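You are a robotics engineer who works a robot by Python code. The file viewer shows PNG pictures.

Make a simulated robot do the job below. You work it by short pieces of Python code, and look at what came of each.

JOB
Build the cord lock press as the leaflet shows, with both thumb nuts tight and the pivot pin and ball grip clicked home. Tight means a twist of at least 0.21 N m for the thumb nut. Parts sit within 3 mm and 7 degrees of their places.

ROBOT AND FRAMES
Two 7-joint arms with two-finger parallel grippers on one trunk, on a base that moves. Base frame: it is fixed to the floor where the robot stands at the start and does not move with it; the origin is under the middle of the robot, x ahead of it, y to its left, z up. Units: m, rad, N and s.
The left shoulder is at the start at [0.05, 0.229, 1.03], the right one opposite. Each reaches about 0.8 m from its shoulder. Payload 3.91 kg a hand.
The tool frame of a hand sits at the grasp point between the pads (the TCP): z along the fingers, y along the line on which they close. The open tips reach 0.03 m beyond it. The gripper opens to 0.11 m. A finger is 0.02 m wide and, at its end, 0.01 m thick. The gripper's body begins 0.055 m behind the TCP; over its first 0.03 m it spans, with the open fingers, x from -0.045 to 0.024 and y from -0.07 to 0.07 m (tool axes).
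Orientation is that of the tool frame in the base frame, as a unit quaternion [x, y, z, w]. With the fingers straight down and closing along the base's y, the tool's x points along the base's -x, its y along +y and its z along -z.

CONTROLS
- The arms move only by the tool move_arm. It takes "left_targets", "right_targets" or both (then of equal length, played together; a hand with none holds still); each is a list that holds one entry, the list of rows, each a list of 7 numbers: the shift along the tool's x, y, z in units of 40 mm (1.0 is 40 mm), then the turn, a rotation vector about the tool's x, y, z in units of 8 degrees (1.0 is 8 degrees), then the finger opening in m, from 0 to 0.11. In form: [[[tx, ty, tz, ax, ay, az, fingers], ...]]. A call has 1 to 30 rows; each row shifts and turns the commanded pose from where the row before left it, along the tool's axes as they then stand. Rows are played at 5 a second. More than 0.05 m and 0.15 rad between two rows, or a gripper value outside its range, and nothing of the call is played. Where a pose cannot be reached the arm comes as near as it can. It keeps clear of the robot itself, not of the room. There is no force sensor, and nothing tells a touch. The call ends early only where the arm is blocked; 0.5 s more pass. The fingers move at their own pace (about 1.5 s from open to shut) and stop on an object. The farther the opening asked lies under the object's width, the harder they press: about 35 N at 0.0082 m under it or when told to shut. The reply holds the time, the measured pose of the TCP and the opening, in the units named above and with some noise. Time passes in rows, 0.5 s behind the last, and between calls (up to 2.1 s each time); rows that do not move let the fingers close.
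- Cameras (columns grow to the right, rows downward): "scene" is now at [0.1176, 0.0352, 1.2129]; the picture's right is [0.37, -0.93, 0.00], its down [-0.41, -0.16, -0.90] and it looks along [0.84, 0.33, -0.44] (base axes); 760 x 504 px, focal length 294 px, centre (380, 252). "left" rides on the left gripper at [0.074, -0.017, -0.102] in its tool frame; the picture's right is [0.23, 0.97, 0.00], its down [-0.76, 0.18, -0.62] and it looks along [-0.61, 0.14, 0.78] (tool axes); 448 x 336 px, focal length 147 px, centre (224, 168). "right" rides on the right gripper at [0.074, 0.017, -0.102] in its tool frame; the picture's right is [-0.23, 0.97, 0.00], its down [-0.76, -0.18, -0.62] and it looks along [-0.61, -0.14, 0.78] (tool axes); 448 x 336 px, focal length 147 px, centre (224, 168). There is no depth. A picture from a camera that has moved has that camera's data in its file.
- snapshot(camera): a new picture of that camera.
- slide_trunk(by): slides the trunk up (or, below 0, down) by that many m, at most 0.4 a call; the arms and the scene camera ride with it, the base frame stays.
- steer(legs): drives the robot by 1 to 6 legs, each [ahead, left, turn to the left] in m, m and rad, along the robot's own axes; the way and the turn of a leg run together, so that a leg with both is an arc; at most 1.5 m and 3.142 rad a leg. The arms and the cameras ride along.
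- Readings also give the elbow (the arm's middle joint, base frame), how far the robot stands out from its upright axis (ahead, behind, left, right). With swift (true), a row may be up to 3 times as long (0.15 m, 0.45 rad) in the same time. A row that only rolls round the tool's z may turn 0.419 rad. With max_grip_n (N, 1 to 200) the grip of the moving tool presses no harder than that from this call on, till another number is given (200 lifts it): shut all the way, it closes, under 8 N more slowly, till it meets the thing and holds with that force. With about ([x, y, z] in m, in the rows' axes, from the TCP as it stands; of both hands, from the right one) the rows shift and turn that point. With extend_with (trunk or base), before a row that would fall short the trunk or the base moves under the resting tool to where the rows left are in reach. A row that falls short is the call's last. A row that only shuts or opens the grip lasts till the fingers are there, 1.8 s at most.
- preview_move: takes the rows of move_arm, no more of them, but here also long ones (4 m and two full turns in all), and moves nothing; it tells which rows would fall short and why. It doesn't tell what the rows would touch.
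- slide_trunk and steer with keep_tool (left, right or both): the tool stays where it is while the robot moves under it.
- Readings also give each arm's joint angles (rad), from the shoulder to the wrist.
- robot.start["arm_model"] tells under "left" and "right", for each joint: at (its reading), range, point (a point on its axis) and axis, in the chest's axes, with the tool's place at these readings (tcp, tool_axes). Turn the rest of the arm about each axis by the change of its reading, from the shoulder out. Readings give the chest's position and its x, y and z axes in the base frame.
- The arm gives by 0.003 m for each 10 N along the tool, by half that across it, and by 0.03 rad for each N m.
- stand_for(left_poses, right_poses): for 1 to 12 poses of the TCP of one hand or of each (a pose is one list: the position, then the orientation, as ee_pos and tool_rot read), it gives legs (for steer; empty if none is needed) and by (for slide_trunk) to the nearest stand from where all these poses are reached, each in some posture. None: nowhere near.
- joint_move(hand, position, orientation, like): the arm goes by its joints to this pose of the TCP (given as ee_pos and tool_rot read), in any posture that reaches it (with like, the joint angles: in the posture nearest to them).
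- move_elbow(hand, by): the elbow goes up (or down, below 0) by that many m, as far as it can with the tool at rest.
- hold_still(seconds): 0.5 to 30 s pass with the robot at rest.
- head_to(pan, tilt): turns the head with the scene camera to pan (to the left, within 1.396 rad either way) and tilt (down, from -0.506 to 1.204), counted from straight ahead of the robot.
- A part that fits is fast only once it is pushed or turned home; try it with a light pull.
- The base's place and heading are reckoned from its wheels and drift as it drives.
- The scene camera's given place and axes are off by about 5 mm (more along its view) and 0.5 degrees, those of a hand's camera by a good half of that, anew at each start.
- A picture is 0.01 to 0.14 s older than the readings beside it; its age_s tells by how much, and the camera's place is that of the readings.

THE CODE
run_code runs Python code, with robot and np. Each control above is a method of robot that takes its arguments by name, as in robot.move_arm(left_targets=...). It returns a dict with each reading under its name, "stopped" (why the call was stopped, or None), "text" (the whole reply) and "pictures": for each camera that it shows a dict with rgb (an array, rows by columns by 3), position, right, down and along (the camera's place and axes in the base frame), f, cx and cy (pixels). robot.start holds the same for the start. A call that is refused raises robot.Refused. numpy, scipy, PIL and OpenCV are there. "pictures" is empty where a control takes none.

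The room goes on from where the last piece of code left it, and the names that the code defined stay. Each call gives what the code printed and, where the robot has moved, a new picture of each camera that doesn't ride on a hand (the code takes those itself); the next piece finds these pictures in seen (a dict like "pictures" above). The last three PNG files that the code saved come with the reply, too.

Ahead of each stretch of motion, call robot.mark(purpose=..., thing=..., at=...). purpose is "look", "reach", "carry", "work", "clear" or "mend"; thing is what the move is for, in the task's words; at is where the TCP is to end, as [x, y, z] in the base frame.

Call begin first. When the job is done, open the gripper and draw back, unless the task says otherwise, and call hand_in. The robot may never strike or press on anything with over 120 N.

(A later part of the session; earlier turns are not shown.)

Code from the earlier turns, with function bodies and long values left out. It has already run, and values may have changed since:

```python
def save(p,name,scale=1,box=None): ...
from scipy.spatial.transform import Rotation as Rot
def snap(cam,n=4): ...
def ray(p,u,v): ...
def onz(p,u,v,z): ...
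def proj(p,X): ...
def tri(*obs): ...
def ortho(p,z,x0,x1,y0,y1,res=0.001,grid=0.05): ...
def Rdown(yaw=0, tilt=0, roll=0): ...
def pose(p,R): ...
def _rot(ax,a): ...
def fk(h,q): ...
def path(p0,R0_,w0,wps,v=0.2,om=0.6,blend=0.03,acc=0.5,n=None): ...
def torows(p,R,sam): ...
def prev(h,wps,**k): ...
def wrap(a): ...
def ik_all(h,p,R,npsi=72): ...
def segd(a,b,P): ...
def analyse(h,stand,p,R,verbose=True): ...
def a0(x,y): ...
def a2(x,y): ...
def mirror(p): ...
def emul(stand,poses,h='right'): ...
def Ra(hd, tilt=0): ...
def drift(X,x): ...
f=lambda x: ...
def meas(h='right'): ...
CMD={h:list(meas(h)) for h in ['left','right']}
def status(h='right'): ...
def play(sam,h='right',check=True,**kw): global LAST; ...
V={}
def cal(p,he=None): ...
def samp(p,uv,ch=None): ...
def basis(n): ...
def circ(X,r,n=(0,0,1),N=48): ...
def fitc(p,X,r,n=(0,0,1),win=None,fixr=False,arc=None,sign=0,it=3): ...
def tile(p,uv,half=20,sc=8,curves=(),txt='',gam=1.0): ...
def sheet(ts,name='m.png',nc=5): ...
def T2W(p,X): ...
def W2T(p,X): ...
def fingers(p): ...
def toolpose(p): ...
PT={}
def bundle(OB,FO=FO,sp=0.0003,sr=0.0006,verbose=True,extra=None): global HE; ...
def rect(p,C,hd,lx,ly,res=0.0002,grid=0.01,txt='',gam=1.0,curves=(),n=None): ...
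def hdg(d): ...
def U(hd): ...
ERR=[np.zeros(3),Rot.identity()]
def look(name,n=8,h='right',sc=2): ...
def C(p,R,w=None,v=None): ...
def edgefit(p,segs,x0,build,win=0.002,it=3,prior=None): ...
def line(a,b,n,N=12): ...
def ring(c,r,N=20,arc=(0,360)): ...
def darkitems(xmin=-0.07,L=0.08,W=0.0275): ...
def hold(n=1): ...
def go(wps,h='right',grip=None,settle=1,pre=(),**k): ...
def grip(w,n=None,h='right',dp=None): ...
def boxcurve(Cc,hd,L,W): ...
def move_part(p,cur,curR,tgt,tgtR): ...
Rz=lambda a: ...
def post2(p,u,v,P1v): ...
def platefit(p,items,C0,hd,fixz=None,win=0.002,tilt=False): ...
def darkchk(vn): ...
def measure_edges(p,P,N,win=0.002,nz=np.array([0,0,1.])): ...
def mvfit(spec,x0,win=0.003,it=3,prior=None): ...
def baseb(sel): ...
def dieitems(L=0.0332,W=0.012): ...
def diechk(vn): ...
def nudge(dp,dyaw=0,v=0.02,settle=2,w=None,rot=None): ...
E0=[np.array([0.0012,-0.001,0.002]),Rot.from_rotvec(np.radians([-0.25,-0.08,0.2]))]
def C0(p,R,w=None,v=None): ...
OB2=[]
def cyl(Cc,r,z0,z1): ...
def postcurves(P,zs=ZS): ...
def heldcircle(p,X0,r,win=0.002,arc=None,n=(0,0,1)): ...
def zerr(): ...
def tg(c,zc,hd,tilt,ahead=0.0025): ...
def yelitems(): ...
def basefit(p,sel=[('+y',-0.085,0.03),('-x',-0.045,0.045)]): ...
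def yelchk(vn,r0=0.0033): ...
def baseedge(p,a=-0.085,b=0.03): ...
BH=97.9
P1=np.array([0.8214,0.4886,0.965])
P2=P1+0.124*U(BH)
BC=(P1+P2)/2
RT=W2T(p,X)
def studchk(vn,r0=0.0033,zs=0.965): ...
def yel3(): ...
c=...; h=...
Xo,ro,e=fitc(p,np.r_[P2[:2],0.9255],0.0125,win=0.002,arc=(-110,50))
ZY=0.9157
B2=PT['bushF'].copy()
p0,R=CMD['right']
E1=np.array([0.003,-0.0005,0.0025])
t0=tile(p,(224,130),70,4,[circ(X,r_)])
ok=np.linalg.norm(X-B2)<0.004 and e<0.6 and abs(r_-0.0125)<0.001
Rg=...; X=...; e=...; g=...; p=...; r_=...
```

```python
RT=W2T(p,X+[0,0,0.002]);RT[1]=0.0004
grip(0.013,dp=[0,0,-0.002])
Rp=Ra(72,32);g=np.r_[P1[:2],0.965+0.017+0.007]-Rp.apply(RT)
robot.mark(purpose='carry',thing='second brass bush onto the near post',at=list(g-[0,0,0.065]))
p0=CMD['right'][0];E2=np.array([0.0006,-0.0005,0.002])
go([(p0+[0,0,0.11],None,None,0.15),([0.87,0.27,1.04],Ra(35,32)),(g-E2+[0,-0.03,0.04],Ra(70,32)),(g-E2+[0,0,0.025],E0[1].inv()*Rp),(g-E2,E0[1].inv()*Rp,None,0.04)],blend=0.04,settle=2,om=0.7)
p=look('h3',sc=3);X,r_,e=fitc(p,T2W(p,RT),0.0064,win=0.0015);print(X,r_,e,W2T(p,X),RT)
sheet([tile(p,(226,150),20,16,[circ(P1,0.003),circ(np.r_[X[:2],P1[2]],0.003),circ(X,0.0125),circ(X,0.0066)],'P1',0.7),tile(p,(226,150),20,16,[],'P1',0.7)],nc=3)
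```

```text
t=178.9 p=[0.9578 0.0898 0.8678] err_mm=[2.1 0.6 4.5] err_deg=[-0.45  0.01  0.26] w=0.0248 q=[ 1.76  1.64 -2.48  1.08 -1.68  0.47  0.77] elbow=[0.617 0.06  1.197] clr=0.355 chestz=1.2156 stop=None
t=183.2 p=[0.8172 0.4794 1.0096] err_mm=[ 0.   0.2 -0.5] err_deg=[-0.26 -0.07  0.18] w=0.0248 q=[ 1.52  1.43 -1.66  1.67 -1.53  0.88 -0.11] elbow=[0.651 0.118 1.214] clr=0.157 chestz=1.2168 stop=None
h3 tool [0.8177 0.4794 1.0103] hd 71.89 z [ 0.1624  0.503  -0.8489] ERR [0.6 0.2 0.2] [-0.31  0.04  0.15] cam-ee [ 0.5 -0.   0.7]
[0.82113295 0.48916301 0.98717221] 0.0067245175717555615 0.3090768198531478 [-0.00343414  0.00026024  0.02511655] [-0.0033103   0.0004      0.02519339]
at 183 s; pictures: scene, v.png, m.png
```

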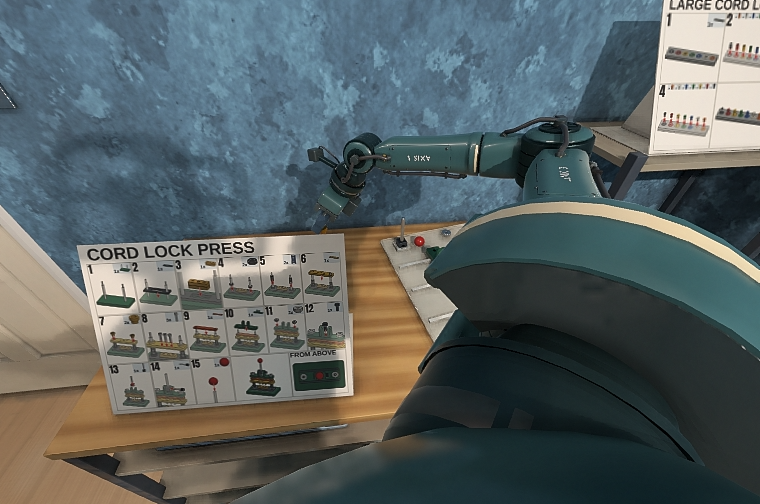

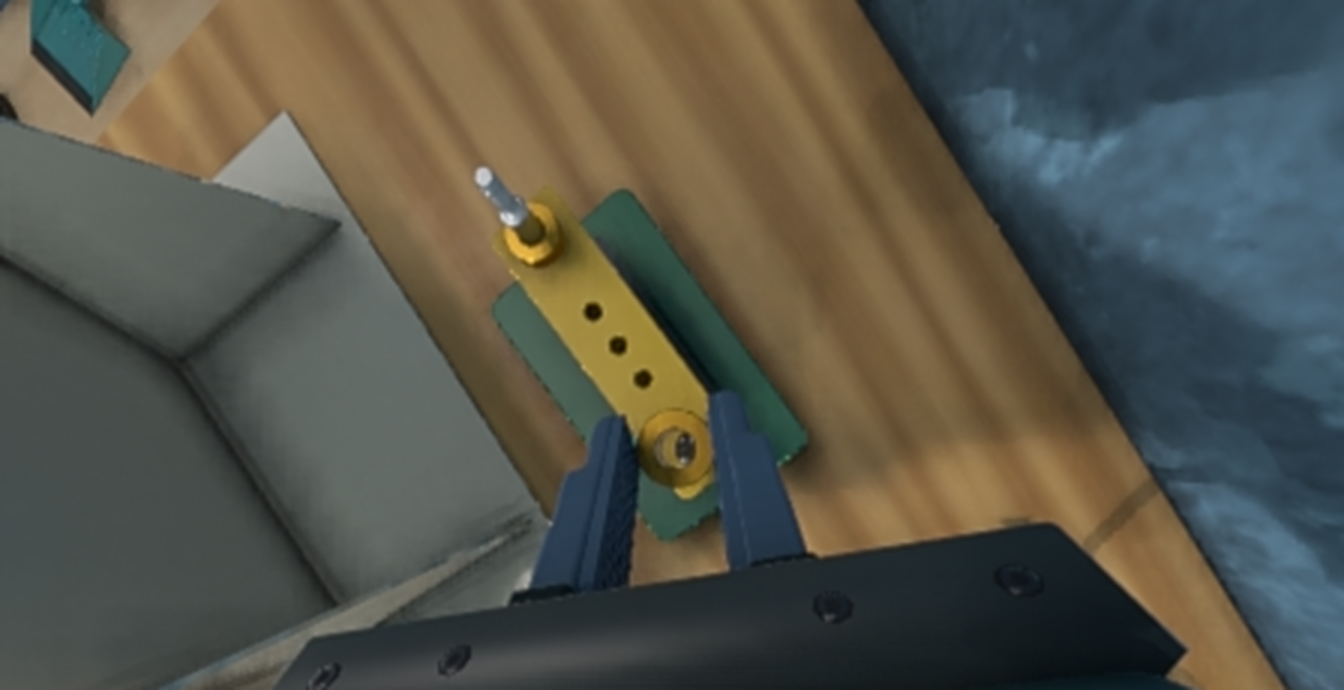

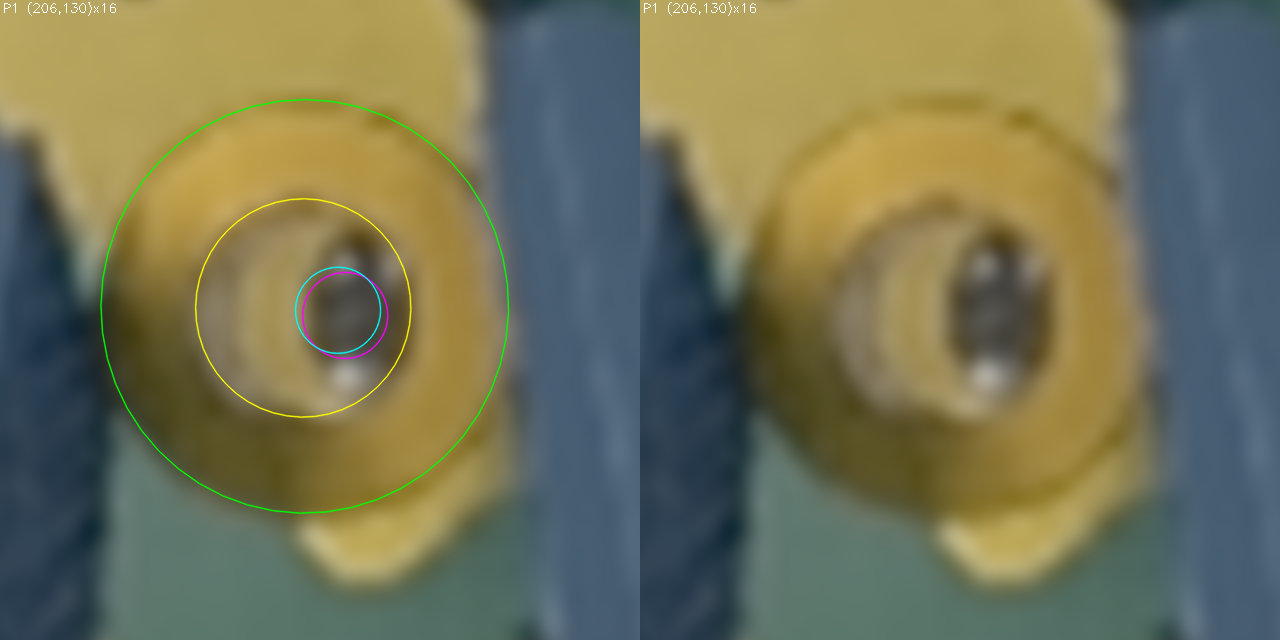

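```python
RT=W2T(p,X);Xs=onz(p,206+359/16,130+315/16,0.965);d=(Xs-X)*0.65;d[2]=0;print(d*1000)
p0,R=CMD['right']
go([(p0+d+[0,0,-0.004],R,None,0.02),(p0+d+[0,0,-0.0275],R,None,0.025)],blend=0.002,settle=2)
p,X,Xs=studchk('h4')
```

```text
[ 0.74052214 -0.65276601  0.        ]
t=185.0 p=[0.8173 0.4788 0.983 ] err_mm=[-0.6  0.3  0.4] err_deg=[-0.26 -0.07  0.18] w=0.0248 q=[ 1.46  1.41 -1.68  1.65 -1.54  0.8  -0.12] elbow=[0.652 0.124 1.209] clr=0.144 chestz=1.2168 stop=None
h4 tool [0.8184 0.4803 0.9826] hd 71.87 z [ 0.1635  0.5035 -0.8484] ERR [ 0.5  1.7 -0. ] [-0.27 -0.01  0.11] cam-ee [ 1.1  1.5 -0.4]
part [0.8219 0.4901 0.9595] stud [0.8223 0.4897 0.965 ] 3.1 0.11 off [ 0.4 -0.4  5.5]
at 185 s; pictures: scene, m.png
```

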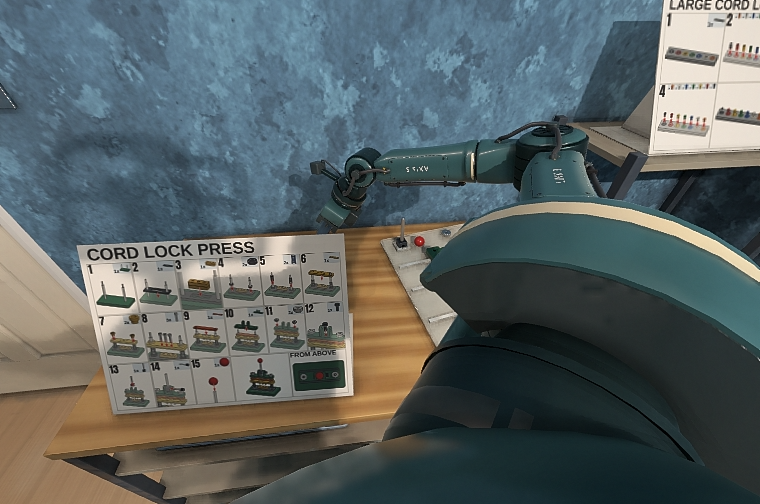

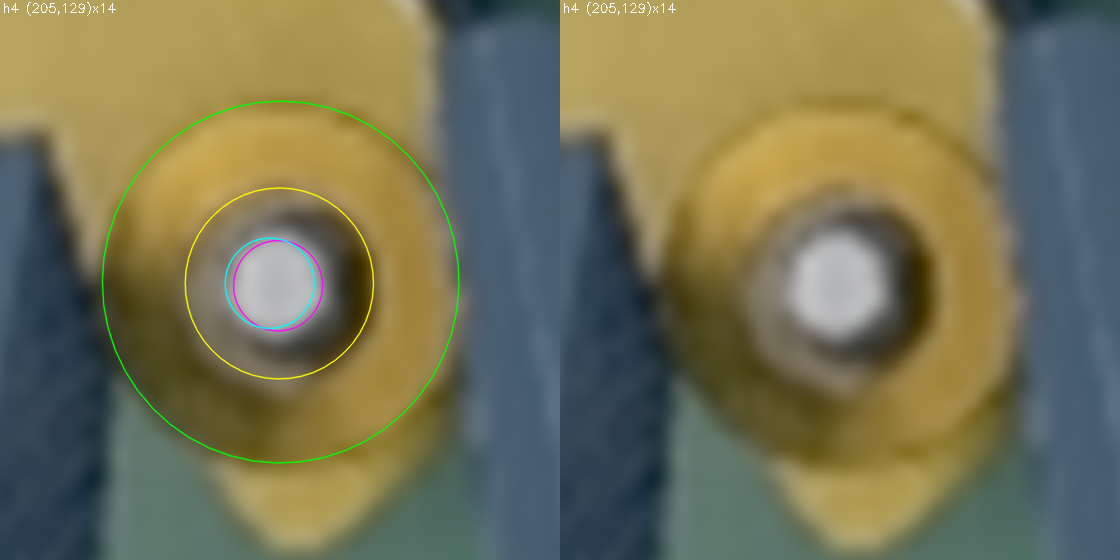

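```python
nudge([0.0002,-0.0002,-0.009],v=0.013,settle=0)
if zerr()<3.2:
    p0,R=CMD['right']
    go([(p0+[0,0,-0.015],R,None,0.03),(p0+[0,0,-0.0268],R,None,0.013)],settle=0)
p=look('h5',sc=3);X=T2W(p,RT);print(X)
c,h,t,e,_=platefit(p,yel3()[:3],np.r_[BC[:2],ZY],-82.1,win=0.002);print(c.round(4),round(h,2),round(e,2))
```

```text
t=186.3 p=[0.8179 0.4787 0.9739] err_mm=[-0.2  0.4  0.3] err_deg=[-0.26 -0.07  0.18] w=0.0248 q=[ 1.44  1.4  -1.68  1.64 -1.54  0.78 -0.13] elbow=[0.657 0.125 1.206] clr=0.141 chestz=1.2168 stop=None
t=188.3 p=[0.8178 0.4784 0.9471] err_mm=[-0.3  0.1  0.3] err_deg=[-0.26 -0.07  0.18] w=0.0248 q=[ 1.39  1.38 -1.7   1.61 -1.54  0.7  -0.14] elbow=[0.657 0.131 1.201] clr=0.133 chestz=1.2168 stop=None
h5 tool [0.818  0.4786 0.9481] hd 71.91 z [ 0.1648  0.5046 -0.8475] ERR [-0.1  0.3  1.2] [-0.19 -0.1   0.11] cam-ee [0.2 0.2 1. ]
[0.82149929 0.48846848 0.9249492 ]
[0.8132 0.5498 0.9154] -82.22 0.19
at 188 s; pictures: scene, v.png
```

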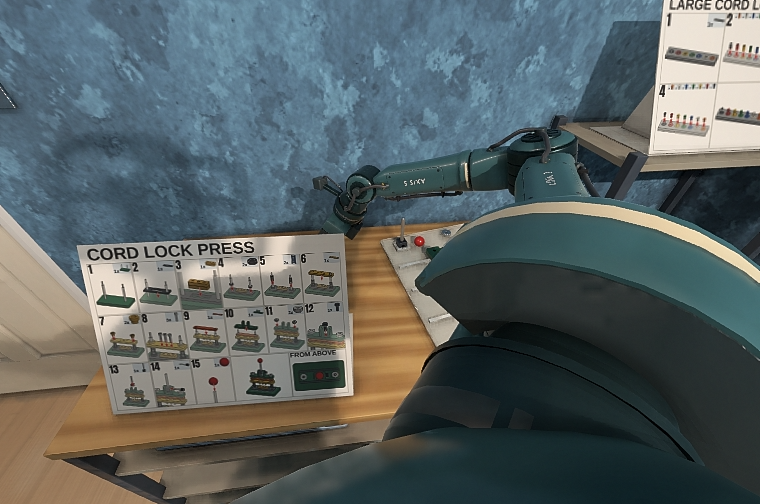

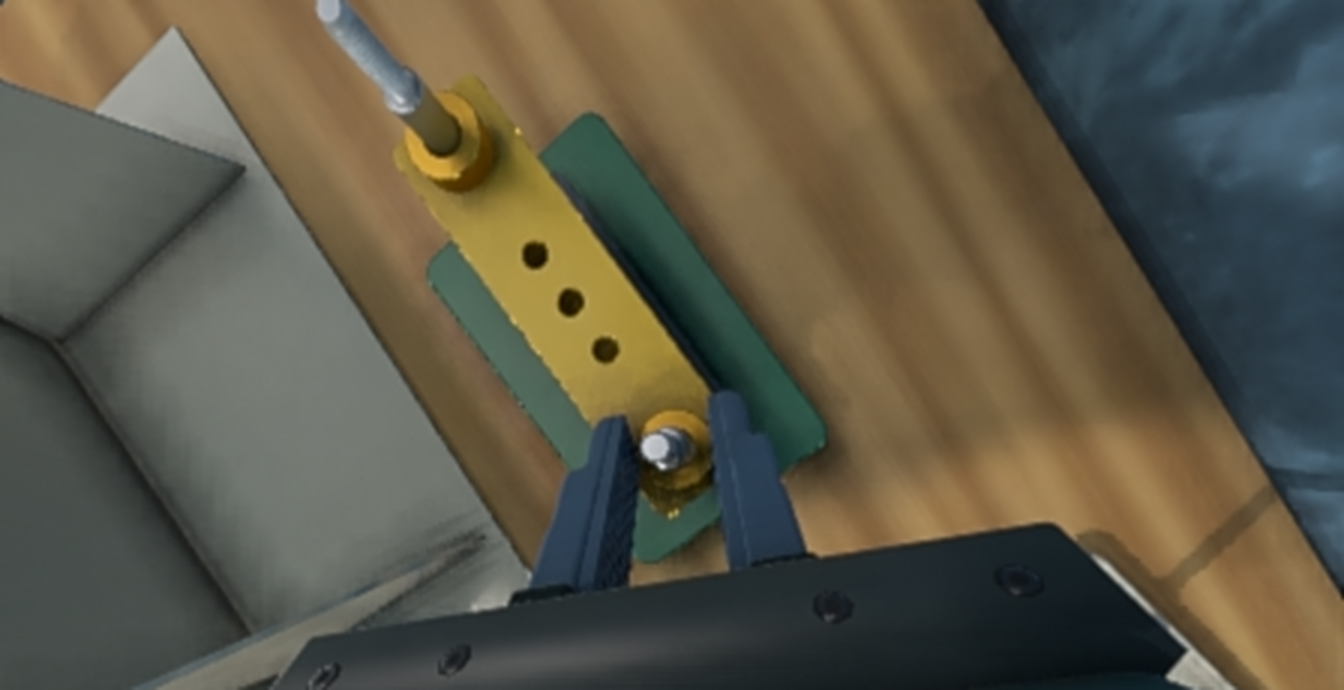

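```python
robot.mark(purpose='clear',thing='second brass bush')
grip(0.036,dp=[0,0,-0.001])
p=look('h6',sc=0);X,r_,e=fitc(p,[P1[0],P1[1],0.924],0.0125,win=0.0015);print(X,r_,e)
ts=[]
for vn,k in [('d2','pu2'),('d2','pu1'),('d1','pu3'),('g1','pu2'),('g1','pu1'),('r1','pu1')]:
    q=cal(V[vn]);u=[o[2] for o in OB2 if o[:2]==(vn,k)];X=onz(q,*u[0],0.865) if u else PT[k]
    ts.append(tile(q,proj(q,X-[0,0,0.012]),28 if vn=='d2' else 20,8 if vn=='d2' else 11,cyl(X,0.0063,0.857,0.865)+[circ([X[0],X[1],0.8425],0.004)],vn+k,0.9))
sheet(ts,nc=3)
```

```text
t=188.9 p=[0.818  0.4783 0.9458] err_mm=[-0.1 -0.  -0. ] err_deg=[-0.26 -0.07  0.18] w=0.0360 q=[ 1.38  1.38 -1.7   1.61 -1.54  0.7  -0.14] elbow=[0.657 0.131 1.201] clr=0.133 chestz=1.2168 stop=None
h6 tool [0.8184 0.4779 0.9467] hd 72.16 z [ 0.1627  0.503  -0.8488] ERR [ 0.3 -0.4  0.8] [-0.34 -0.09  0.34] cam-ee [ 0.4 -0.4  0.9]
[0.82145812 0.48731328 0.924     ] 0.012703457264882317 0.2130027116739983
at 189 s; pictures: scene, m.png
```

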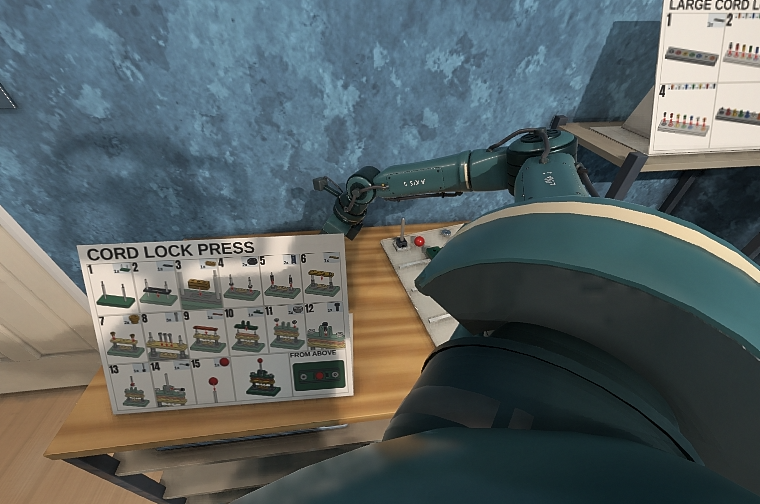

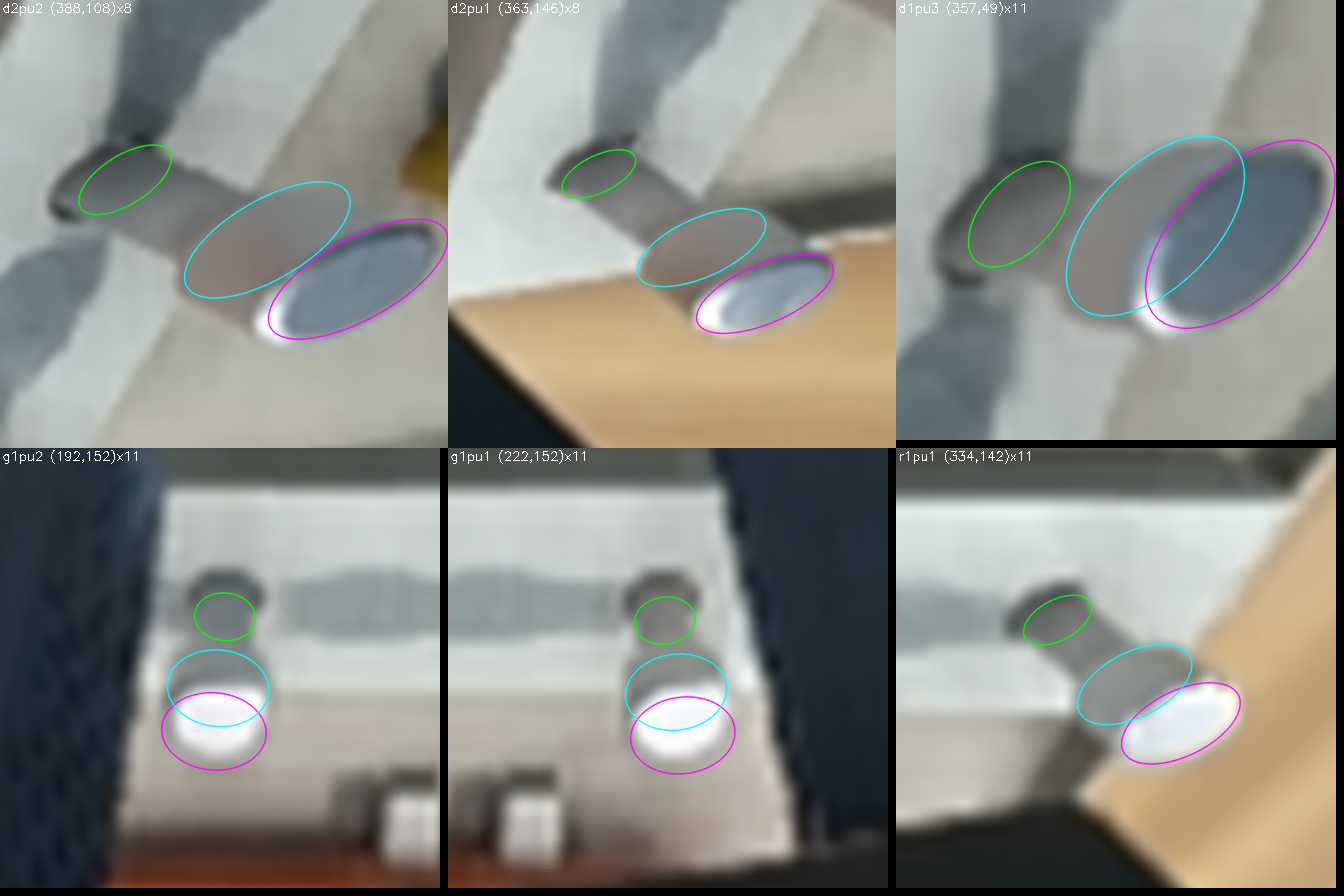

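```python
PU=[np.r_[PT[k][:2],0.865] for k in ['pu3','pu2','pu1']]
robot.mark(purpose='reach',thing='first punch',at=[PU[0][0],PU[0][1],0.888])
p0,R=CMD['right'];E3=np.array([0.0012,-0.0003,0.0028])
go([(p0-R.apply([0,0,0.05])+[0,0,0.012],R,None,0.12),([0.78,0.28,1.0],Ra(15,16),0.03),(PU[0]-E3+[0.005,0.01,0.11],Ra(-52),0.027),(PU[0]-E3+[0,0,0.055],E0[1].inv()*Ra(-60),0.027,0.08)],blend=0.03,settle=2,om=0.72)
p=look('k1',sc=3)
X,r_,e=fitc(p,PU[0],0.006,win=0.002);print(X,r_,e)
sheet([tile(p,proj(p,X),20,14,cyl(X,0.0063,0.857,0.865))])
```

```text
t=194.0 p=[0.7033 0.0577 0.9195] err_mm=[ 2.3 -0.1  2.3] err_deg=[-0.19  0.02  0.36] w=0.0277 q=[ 1.51  2.31 -1.92  1.85 -1.64  1.19  1.52] elbow=[ 0.445 -0.049  1.221] clr=0.374 chestz=1.2195 stop=None
k1 tool [0.7028 0.0574 0.9214] hd -60.04 z [-2.8e-03  8.0e-04 -1.0e+00] ERR [ 1.7 -0.4  4.2] [-0.2   0.08  0.16] cam-ee [-0.5 -0.3  1.9]
[0.70139976 0.05713658 0.865     ] 0.005580848130020028 0.3145151842698533
at 194 s; pictures: scene, v.png, m.png
```

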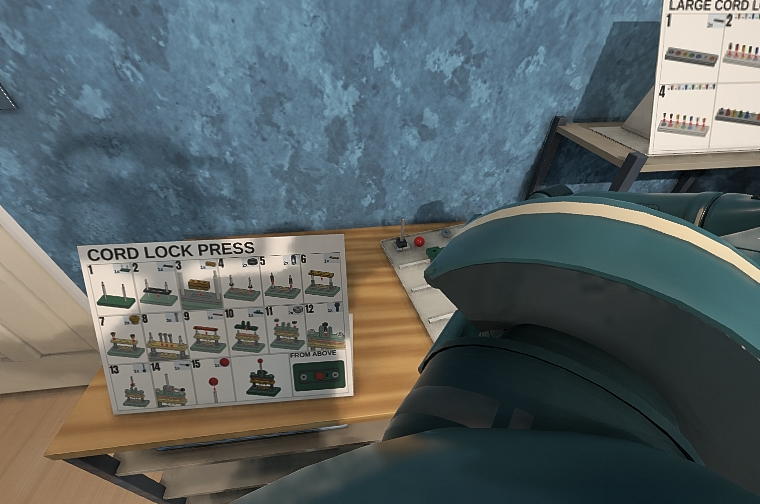

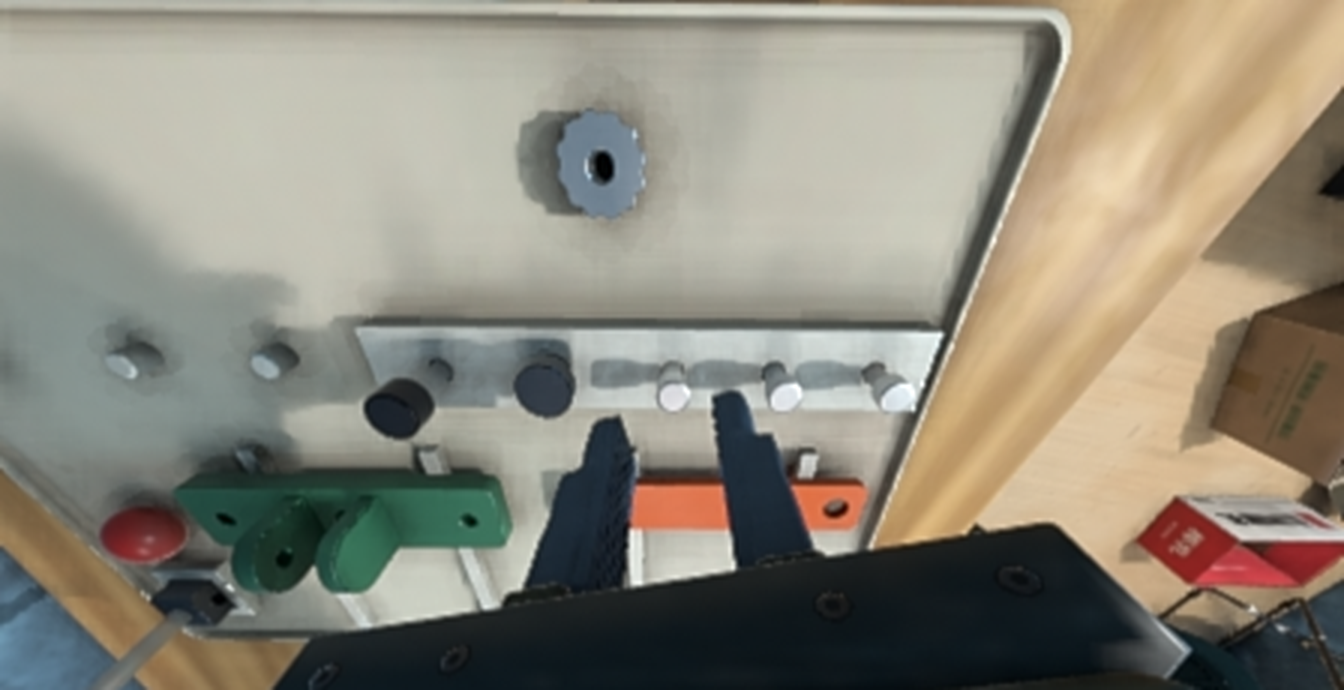

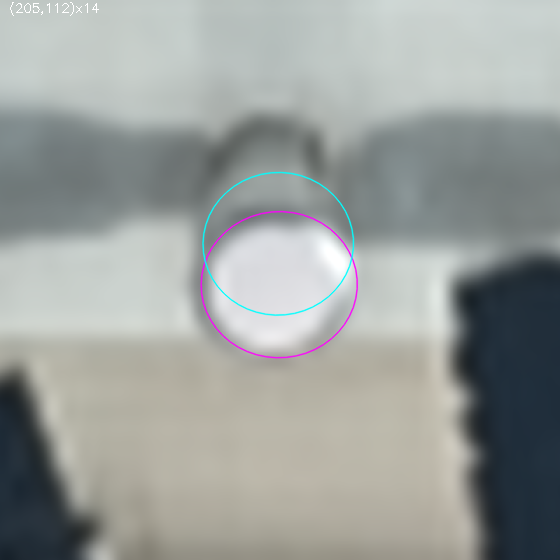

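```python
def pick_punch(X,tag):
    ERR[0]=0.5*(ERR[0]+E3)
    go([C([X[0],X[1],0.888],Ra(-60),None,0.04)],settle=1)
    p=look(tag,sc=0);X,r_,e=fitc(p,X,0.0058,win=0.002);rel=W2T(p,X);print(X,r_,e,(rel*1000).round(1))
    t0=tile(p,(224,140),24,12,cyl(X,0.0063,0.857,0.865)+[circ([X[0],X[1],0.8405],0.004)],tag,0.8)
    return p,X,rel,t0
def carry_punch(rel,hole,name):
    global RT
    dp=CMD['right'][1].apply([0,rel[1]-0.0004,0])*0.7 if abs(rel[1]-0.0004)>0.0009 else None
    grip(0.005,dp=dp)
    RT=rel.copy();RT[1]=0.0004
    Rp=Ra(BH-180);g=np.r_[hole[:2],ZY+0.038+0.012]-Rp.apply(RT)-[0.001,-0.0005,0.002];Rq=Rot.from_rotvec(np.radians([0.2,0.05,-0.2]))*Rp
    robot.mark(purpose='carry',thing=name+' into its hole in the yellow plate',at=list(g-[0,0,0.04]))
    p0=CMD['right'][0]
    go([(p0+[0,0,0.03],None,None,0.05),(p0+[0,0,0.09],None,None,0.15),([0.80,0.3,1.04],Ra(-70)),([0.818,0.46,1.055],Ra(-80)),(g+[0,0,0.06],Rq),(g,Rq,None,0.06)],blend=0.025,settle=2,v=0.22)
HO=[np.r_[BC[:2],ZY]+U(BH)*d for d in (0.02,0,-0.02)]
p,X,rel,t0=pick_punch(X,'k2')
if np.abs(rel[:2]).max()<0.003:
    carry_punch(rel,HO[0],'first punch')
    p=look('k3',sc=3);X=T2W(p,RT)
    sheet([t0,tile(p,(224,128),28,12,cyl(X,0.0063,X[2]-0.008,X[2])+[circ(X-[0,0,0.038],0.004),circ(HO[0],0.0045)],'',0.8),tile(p,(224,128),28,12,[],'',0.8)])
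else: sheet([t0])
```

```text
t=195.4 p=[0.7001 0.0573 0.8865] err_mm=[ 0.2 -0.2  2. ] err_deg=[-0.15  0.18  0.31] w=0.0277 q=[ 1.55  2.28 -2.03  1.81 -1.67  1.1   1.52] elbow=[ 0.458 -0.05   1.215] clr=0.373 chestz=1.2180 stop=None
k2 tool [0.6995 0.0574 0.8884] hd -59.88 z [-0.0025  0.0023 -1.    ] ERR [-0.4 -0.1  3.9] [-0.07  0.22  0.28] cam-ee [-0.6  0.1  1.9]
[0.70148275 0.05817904 0.865     ] 0.005266298296294589 0.16676681143696181 [ 0.4 -2.1 23.4]
t=196.4 p=[0.7032 0.0584 0.8864] err_mm=[1.7 0.  1.9] err_deg=[-0.15  0.18  0.31] w=0.0118 q=[ 1.55  2.27 -2.03  1.81 -1.67  1.1   1.53] elbow=[ 0.457 -0.05   1.215] clr=0.372 chestz=1.2180 stop=None
t=201.7 p=[0.8086 0.5716 0.9894] err_mm=[-0.9  0.8  2.3] err_deg=[-0.15  0.36  0.17] w=0.0117 q=[ 1.45  0.81 -1.48  1.06 -1.64  1.54  2.61] elbow=[0.675 0.304 1.19 ] clr=0.124 chestz=1.2176 stop=None
k3 tool [0.8088 0.5721 0.9895] hd -82.11 z [-0.0047  0.0022 -1.    ] ERR [-0.6  1.3  2.4] [-0.07  0.22  0.19] cam-ee [0.2 0.5 0.1]
at 202 s; pictures: scene, v.png
```

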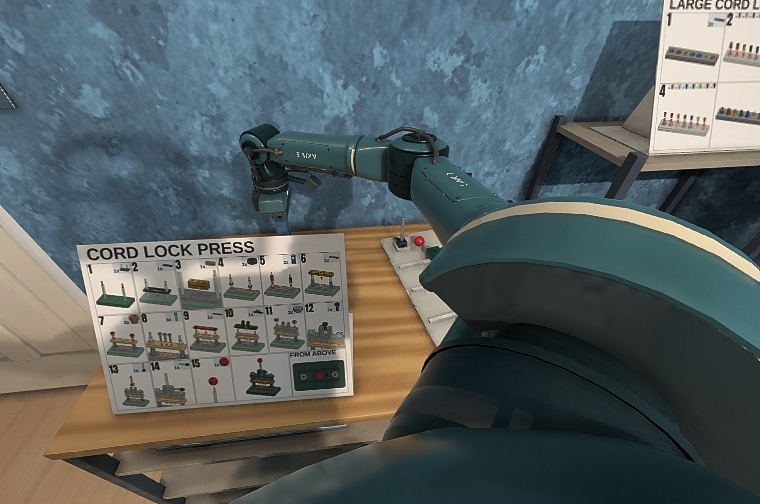

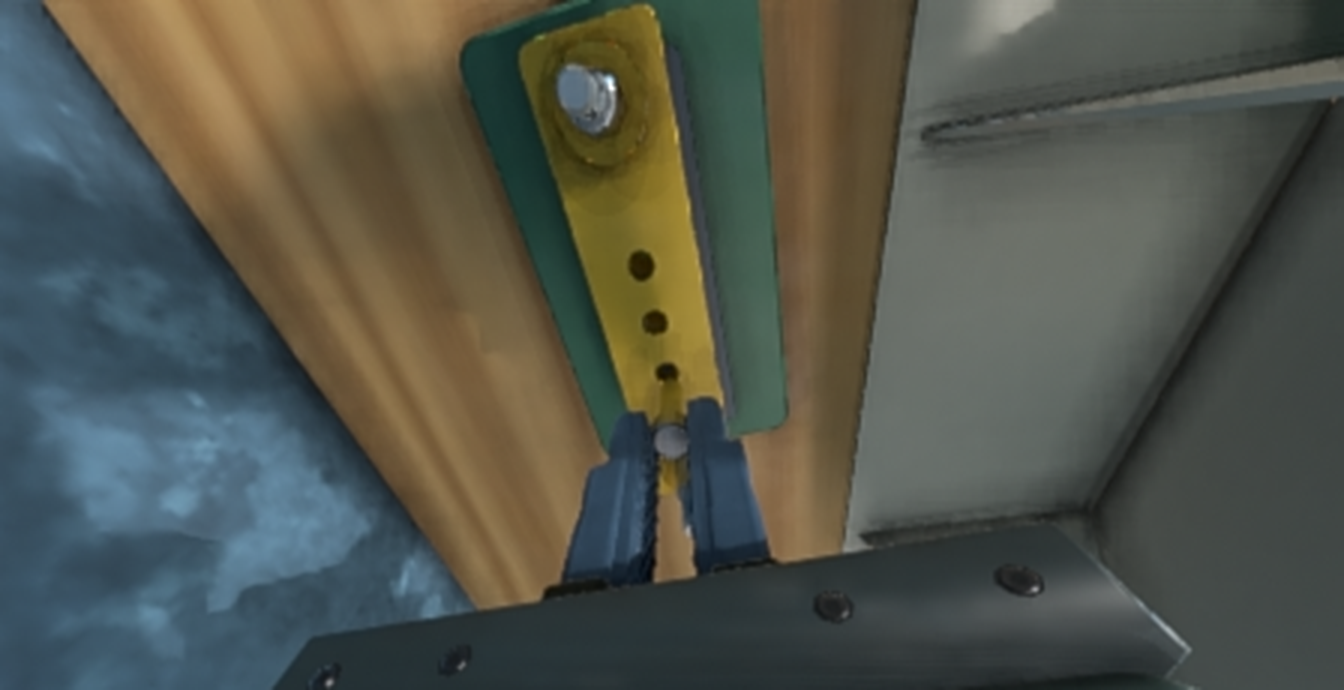

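View /workdir/runs/start0/m.png

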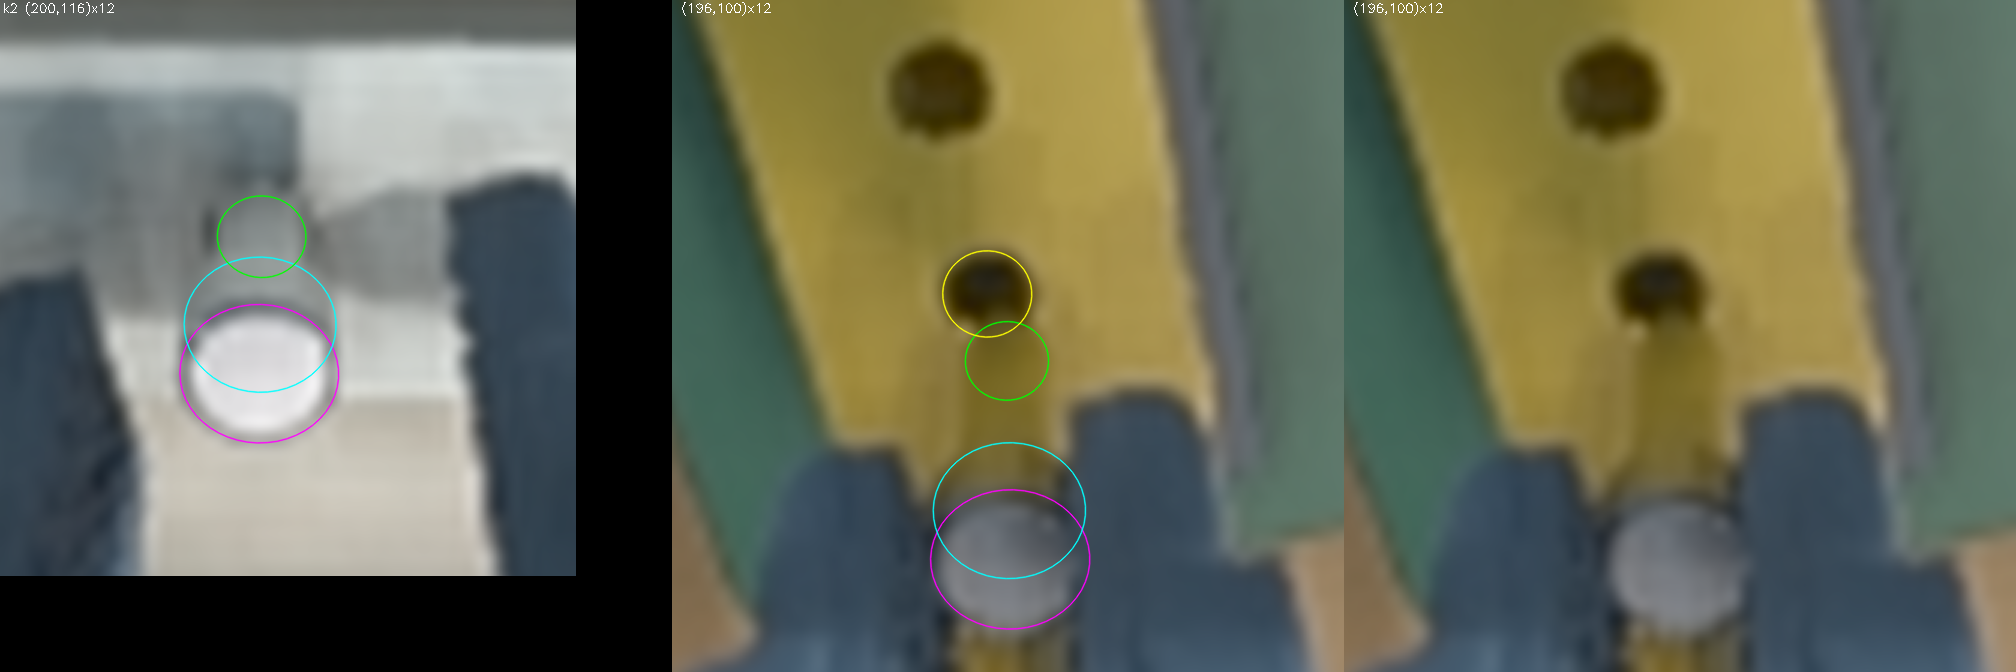

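```python
def punchchk(vn,idx,holes=None,L=0.039):
    p=look(vn,sc=0)
    ds=[-0.02,0,0.02];it=[ring([d,0,0],0.0045,16) for d in ds[idx+1:]]+[line([0.0,0.02,0],[0.05,0.02,0],[0,1,0],16),line([0.0,-0.02,0],[0.06,-0.02,0],[0,-1,0],16)]
    it.append(ring([ds[idx],0,0],0.0045,10,(-75,75)))
    c,h,t,e,_=platefit(p,it,np.r_[BC[:2],ZY],BH-180,win=0.0018,fixz=ZY)
    H=c+U(h)*ds[idx]
    X,r_,e2=fitc(p,T2W(p,RT),0.0058,win=0.0015);tip=X+p['tR'].apply([0,0,L])
    print('plate',c.round(4),round(h,2),round(e,2),'head',(W2T(p,X)*1000).round(1),round(r_*1000,1),'tip',tip.round(4),'hole-tip',((H-tip)*1000).round(1))
    u=proj(p,X-[0,0,0.025])
    sheet([tile(p,u,22,14,[circ(X,0.0063),circ(tip,0.004),circ(H,0.0045)],vn,0.8),tile(p,u,22,14,[],vn,0.8)])
    return p,H,tip
p,H,tip=punchchk('k3b',0)
d=(H-tip)*0.7;d[2]=0
p0,R=CMD['right']
go([(p0+d+[0,0,ZY+0.003-tip[2]],R,None,0.02)],settle=2)
p,H,tip=punchchk('k4',0)
```

```text
k3b tool [0.8088 0.5721 0.9895] hd -82.11 z [-0.0047  0.0022 -1.    ] ERR [-0.6  1.3  2.4] [-0.07  0.22  0.19] cam-ee [0.2 0.5 0.1]
plate [0.8125 0.55   0.9157] -82.23 0.21 head [-0.2  0.1 23.4] 5.6 tip [0.8084 0.5724 0.9271] hole-tip [  1.4  -2.5 -11.4]
t=202.8 p=[0.8099 0.5712 0.9813] err_mm=[-0.5  2.2  2.6] err_deg=[-0.15  0.36  0.17] w=0.0117 q=[ 1.43  0.81 -1.48  1.06 -1.65  1.52  2.6 ] elbow=[0.674 0.301 1.19 ] clr=0.121 chestz=1.2176 stop=None
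k4 tool [0.8097 0.5705 0.9822] hd -82.18 z [-4.4e-03 -3.0e-04 -1.0e+00] ERR [-0.8  1.5  3.5] [-0.22  0.2   0.12] cam-ee [-0.2 -0.7  0.9]
plate [0.8124 0.5503 0.9157] -82.35 0.24 head [-0.4  0.  23.4] 5.7 tip [0.8093 0.5709 0.9198] hole-tip [ 0.4 -0.7 -4.1]
at 203 s; pictures: scene, m.png
```

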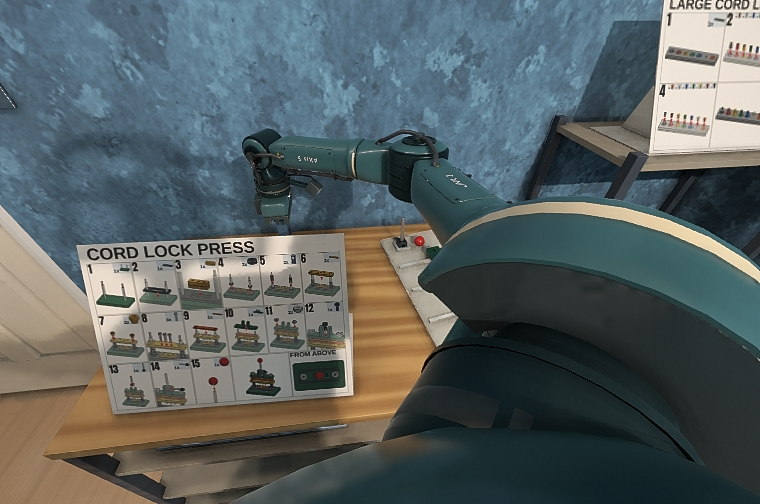

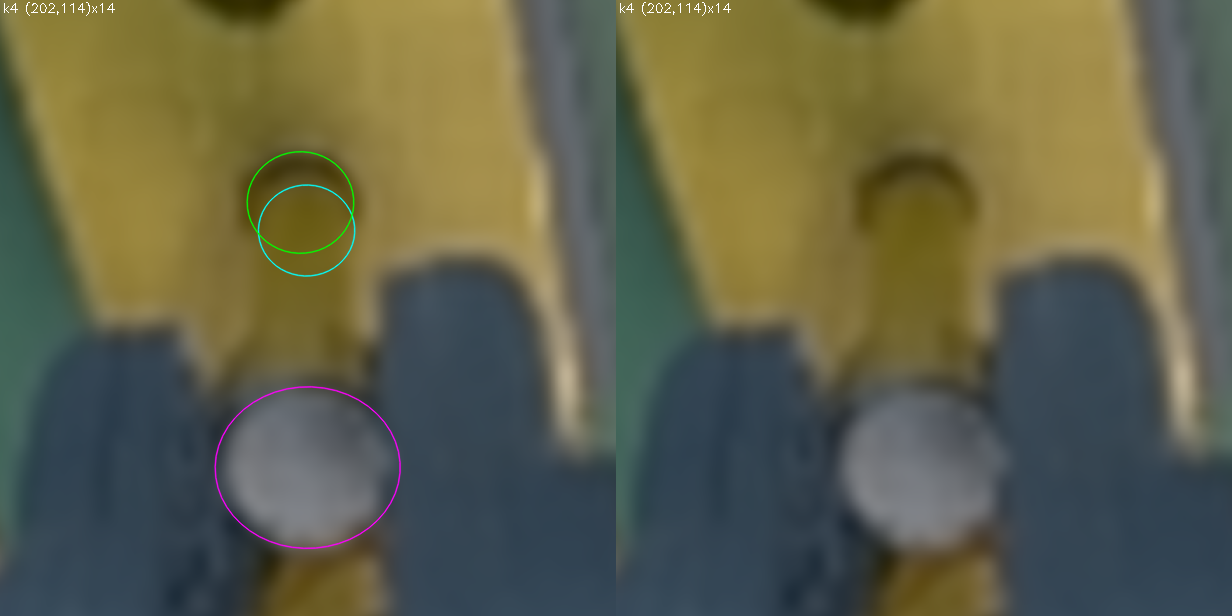

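```python
def insert_punch(d,tipz,name):
    z0=zerr();p0,R=CMD['right'];d=np.array([d[0],d[1],0])
    dz=ZY-0.006-tipz
    go([(p0+d+[0,0,dz],R,None,0.012)],settle=0)
    if zerr()-z0>2.2: print('resists');return False
    rest=(ZY+0.008-0.039+0.0008)-(ZY-0.006)
    nudge([0,0,rest],v=0.03,settle=0)
    if zerr()-z0>3.5: print('resists late');return False
    robot.mark(purpose='clear',thing=name);grip(0.026);return True
ok=insert_punch([0.0001,-0.0003],tip[2],'first punch')
p=look('k5',sc=0);X,r_,e=fitc(p,HO[0]+[0,0,0.008],0.0058,win=0.002);print(X,r_,HO[0])
sheet([tile(p,(224,128),34,10,cyl(HO[0],0.0063,ZY,ZY+0.008),'',0.8),tile(p,(224,128),34,10,[],'',0.8)])
```

```text
t=204.3 p=[0.8112 0.5693 0.9716] err_mm=[0.7 0.6 3. ] err_deg=[-0.06  0.28  0.17] w=0.0117 q=[ 1.42  0.81 -1.48  1.05 -1.65  1.5   2.59] elbow=[0.677 0.304 1.185] clr=0.116 chestz=1.2176 stop=None
t=205.8 p=[0.81   0.5698 0.9477] err_mm=[-0.5  1.1  3.3] err_deg=[-0.15  0.36  0.17] w=0.0117 q=[ 1.38  0.8  -1.48  1.03 -1.66  1.46  2.59] elbow=[0.674 0.305 1.175] clr=0.103 chestz=1.2176 stop=None
t=206.3 p=[0.8099 0.5698 0.9476] err_mm=[-0.6  1.1  3.2] err_deg=[-0.22  0.27  0.17] w=0.0259 q=[ 1.37  0.8  -1.48  1.03 -1.66  1.46  2.59] elbow=[0.674 0.305 1.175] clr=0.103 chestz=1.2176 stop=None
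k5 tool [0.8099 0.5701 0.9489] hd -82.20 z [-4.1e-03  7.0e-04 -1.0e+00] ERR [-0.6  1.4  4.6] [-0.16  0.18  0.11] cam-ee [0.  0.3 1.3]
[0.80942668 0.56987057 0.9237    ] 0.005663240440932807 [0.81012955 0.56982178 0.9157    ]
at 206 s; pictures: scene, m.png
```

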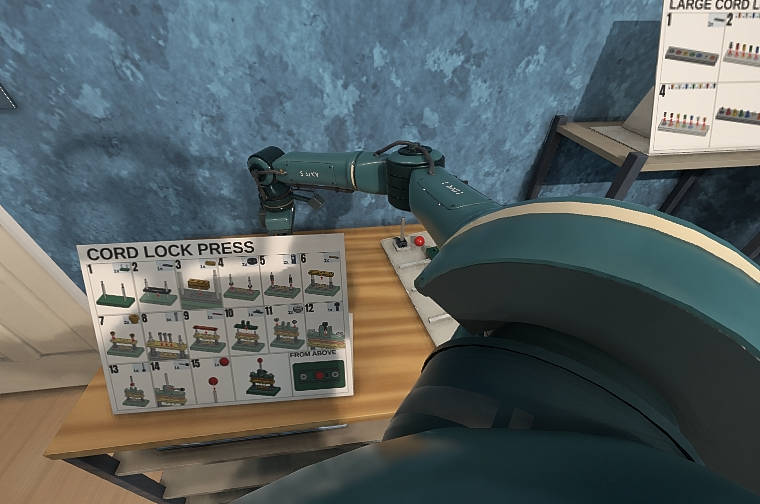

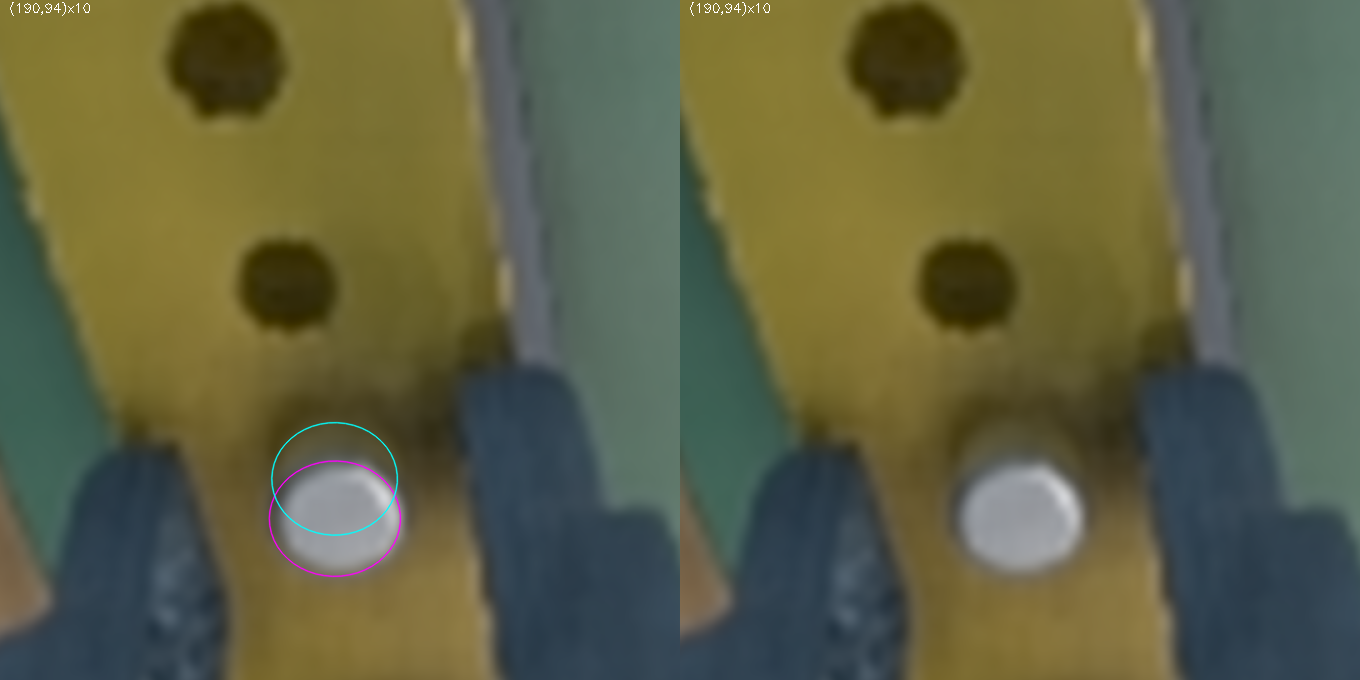

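```python
def fetch_punch(i,name,tag):
    robot.mark(purpose='reach',thing=name,at=[PU[i][0],PU[i][1],0.888])
    p0,R=CMD['right']
    if not go([([p0[0],p0[1],1.02],R,None,0.15),([0.80,0.36,1.02],Ra(-76),0.027),(PU[i]-E3+[0.008,0.02,0.11],Ra(-61)),(PU[i]-E3+[0,0,0.055],E0[1].inv()*Ra(-60),0.027,0.08)],blend=0.03,settle=2,v=0.22): return
    p=look(tag+'1',sc=0);X,r_,e=fitc(p,PU[i],0.0058,win=0.002);print(X,r_,e)
    if np.linalg.norm(X-PU[i])>0.003 or e>0.45 or abs(r_-0.0056)>0.0007:
        save(p,'v.png',3,(0,0,448,230));print('check');return
    p,X,rel,t0=pick_punch(X,tag+'2')
    if np.abs(rel[:2]).max()>0.003: sheet([t0]);return
    carry_punch(rel,HO[i],name)
    p,H,tip=punchchk(tag+'3',i)
    if np.linalg.norm((H-tip)[:2])>0.005: return
    d=(H-tip)*0.7;d[2]=0;p0,R=CMD['right']
    go([(p0+d+[0,0,ZY+0.0035-tip[2]],R,None,0.02)],settle=2)
    return punchchk(tag+'4',i)
res=fetch_punch(1,'second punch','l')
```

```text
t=210.8 p=[0.6627 0.0458 0.9203] err_mm=[ 2.3 -0.2  3.1] err_deg=[-0.02  0.32  0.04] w=0.0266 q=[ 1.46  2.42 -1.93  1.95 -1.65  1.14  1.5 ] elbow=[ 0.409 -0.056  1.238] clr=0.384 chestz=1.2208 stop=None
l1 tool [0.6631 0.0443 0.9209] hd -60.12 z [-0.0054  0.0043 -1.    ] ERR [ 2.7 -1.7  3.7] [-0.01  0.23  0.08] cam-ee [ 0.4 -1.5  0.6]
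[0.66175665 0.04525669 0.865     ] 0.005424226488867966 0.302257188314133
t=212.2 p=[0.6612 0.045  0.8864] err_mm=[ 1.4 -1.2  1.7] err_deg=[ 0.09  0.17 -0.02] w=0.0266 q=[ 1.48  2.38 -2.05  1.92 -1.7   1.04  1.53] elbow=[ 0.421 -0.056  1.231] clr=0.383 chestz=1.2208 stop=None
l2 tool [0.66   0.0476 0.887 ] hd -60.11 z [ 0.0023  0.0023 -1.    ] ERR [0.2 1.3 2.3] [ 0.13  0.1  -0.02] cam-ee [-1.2  2.6  0.6]
[0.66139704 0.04695005 0.865     ] 0.00525949176660789 0.322802692231848 [ 1.3 -0.8 22. ]
t=213.1 p=[0.6616 0.0468 0.8859] err_mm=[1.  0.1 1.2] err_deg=[ 0.19  0.11 -0.02] w=0.0118 q=[ 1.48  2.38 -2.05  1.92 -1.7   1.04  1.53] elbow=[ 0.422 -0.056  1.227] clr=0.381 chestz=1.2208 stop=None
t=218.5 p=[0.8104 0.5539 0.9873] err_mm=[-1.7  2.1  1.6] err_deg=[-0.19 -0.21  0.17] w=0.0117 q=[ 1.37  0.86 -1.35  1.13 -1.72  1.58  2.6 ] elbow=[0.675 0.286 1.176] clr=0.120 chestz=1.2179 stop=None
l3 tool [0.81   0.5549 0.9886] hd -82.03 z [ 0.0013 -0.0015 -1.    ] ERR [-2.1  3.1  2.9] [-0.29 -0.12  0.27] cam-ee [-0.4  1.   1.3]
plate [0.8116 0.5499 0.9157] -82.19 0.2 head [ 1.3  0.3 22. ] 5.4 tip [0.81   0.5535 0.9276] hole-tip [  1.6  -3.6 -11.9]
t=219.5 p=[0.8132 0.5507 0.9797] err_mm=[-0.   1.4  2.4] err_deg=[-0.19 -0.21  0.17] w=0.0117 q=[ 1.35  0.87 -1.35  1.12 -1.72  1.56  2.6 ] elbow=[0.678 0.285 1.176] clr=0.119 chestz=1.2179 stop=None
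l4 tool [0.8131 0.5521 0.9802] hd -82.09 z [ 2.8e-03 -4.0e-04 -1.0e+00] ERR [-0.2  2.8  2.8] [-0.22 -0.21  0.21] cam-ee [-0.1  1.4  0.5]
plate [0.813  0.5498 0.9157] -82.05 0.18 head [ 1.4  0.4 22. ] 5.4 tip [0.8131 0.5507 0.9192] hole-tip [-0.  -0.9 -3.5]
at 220 s; pictures: scene, m.png
```

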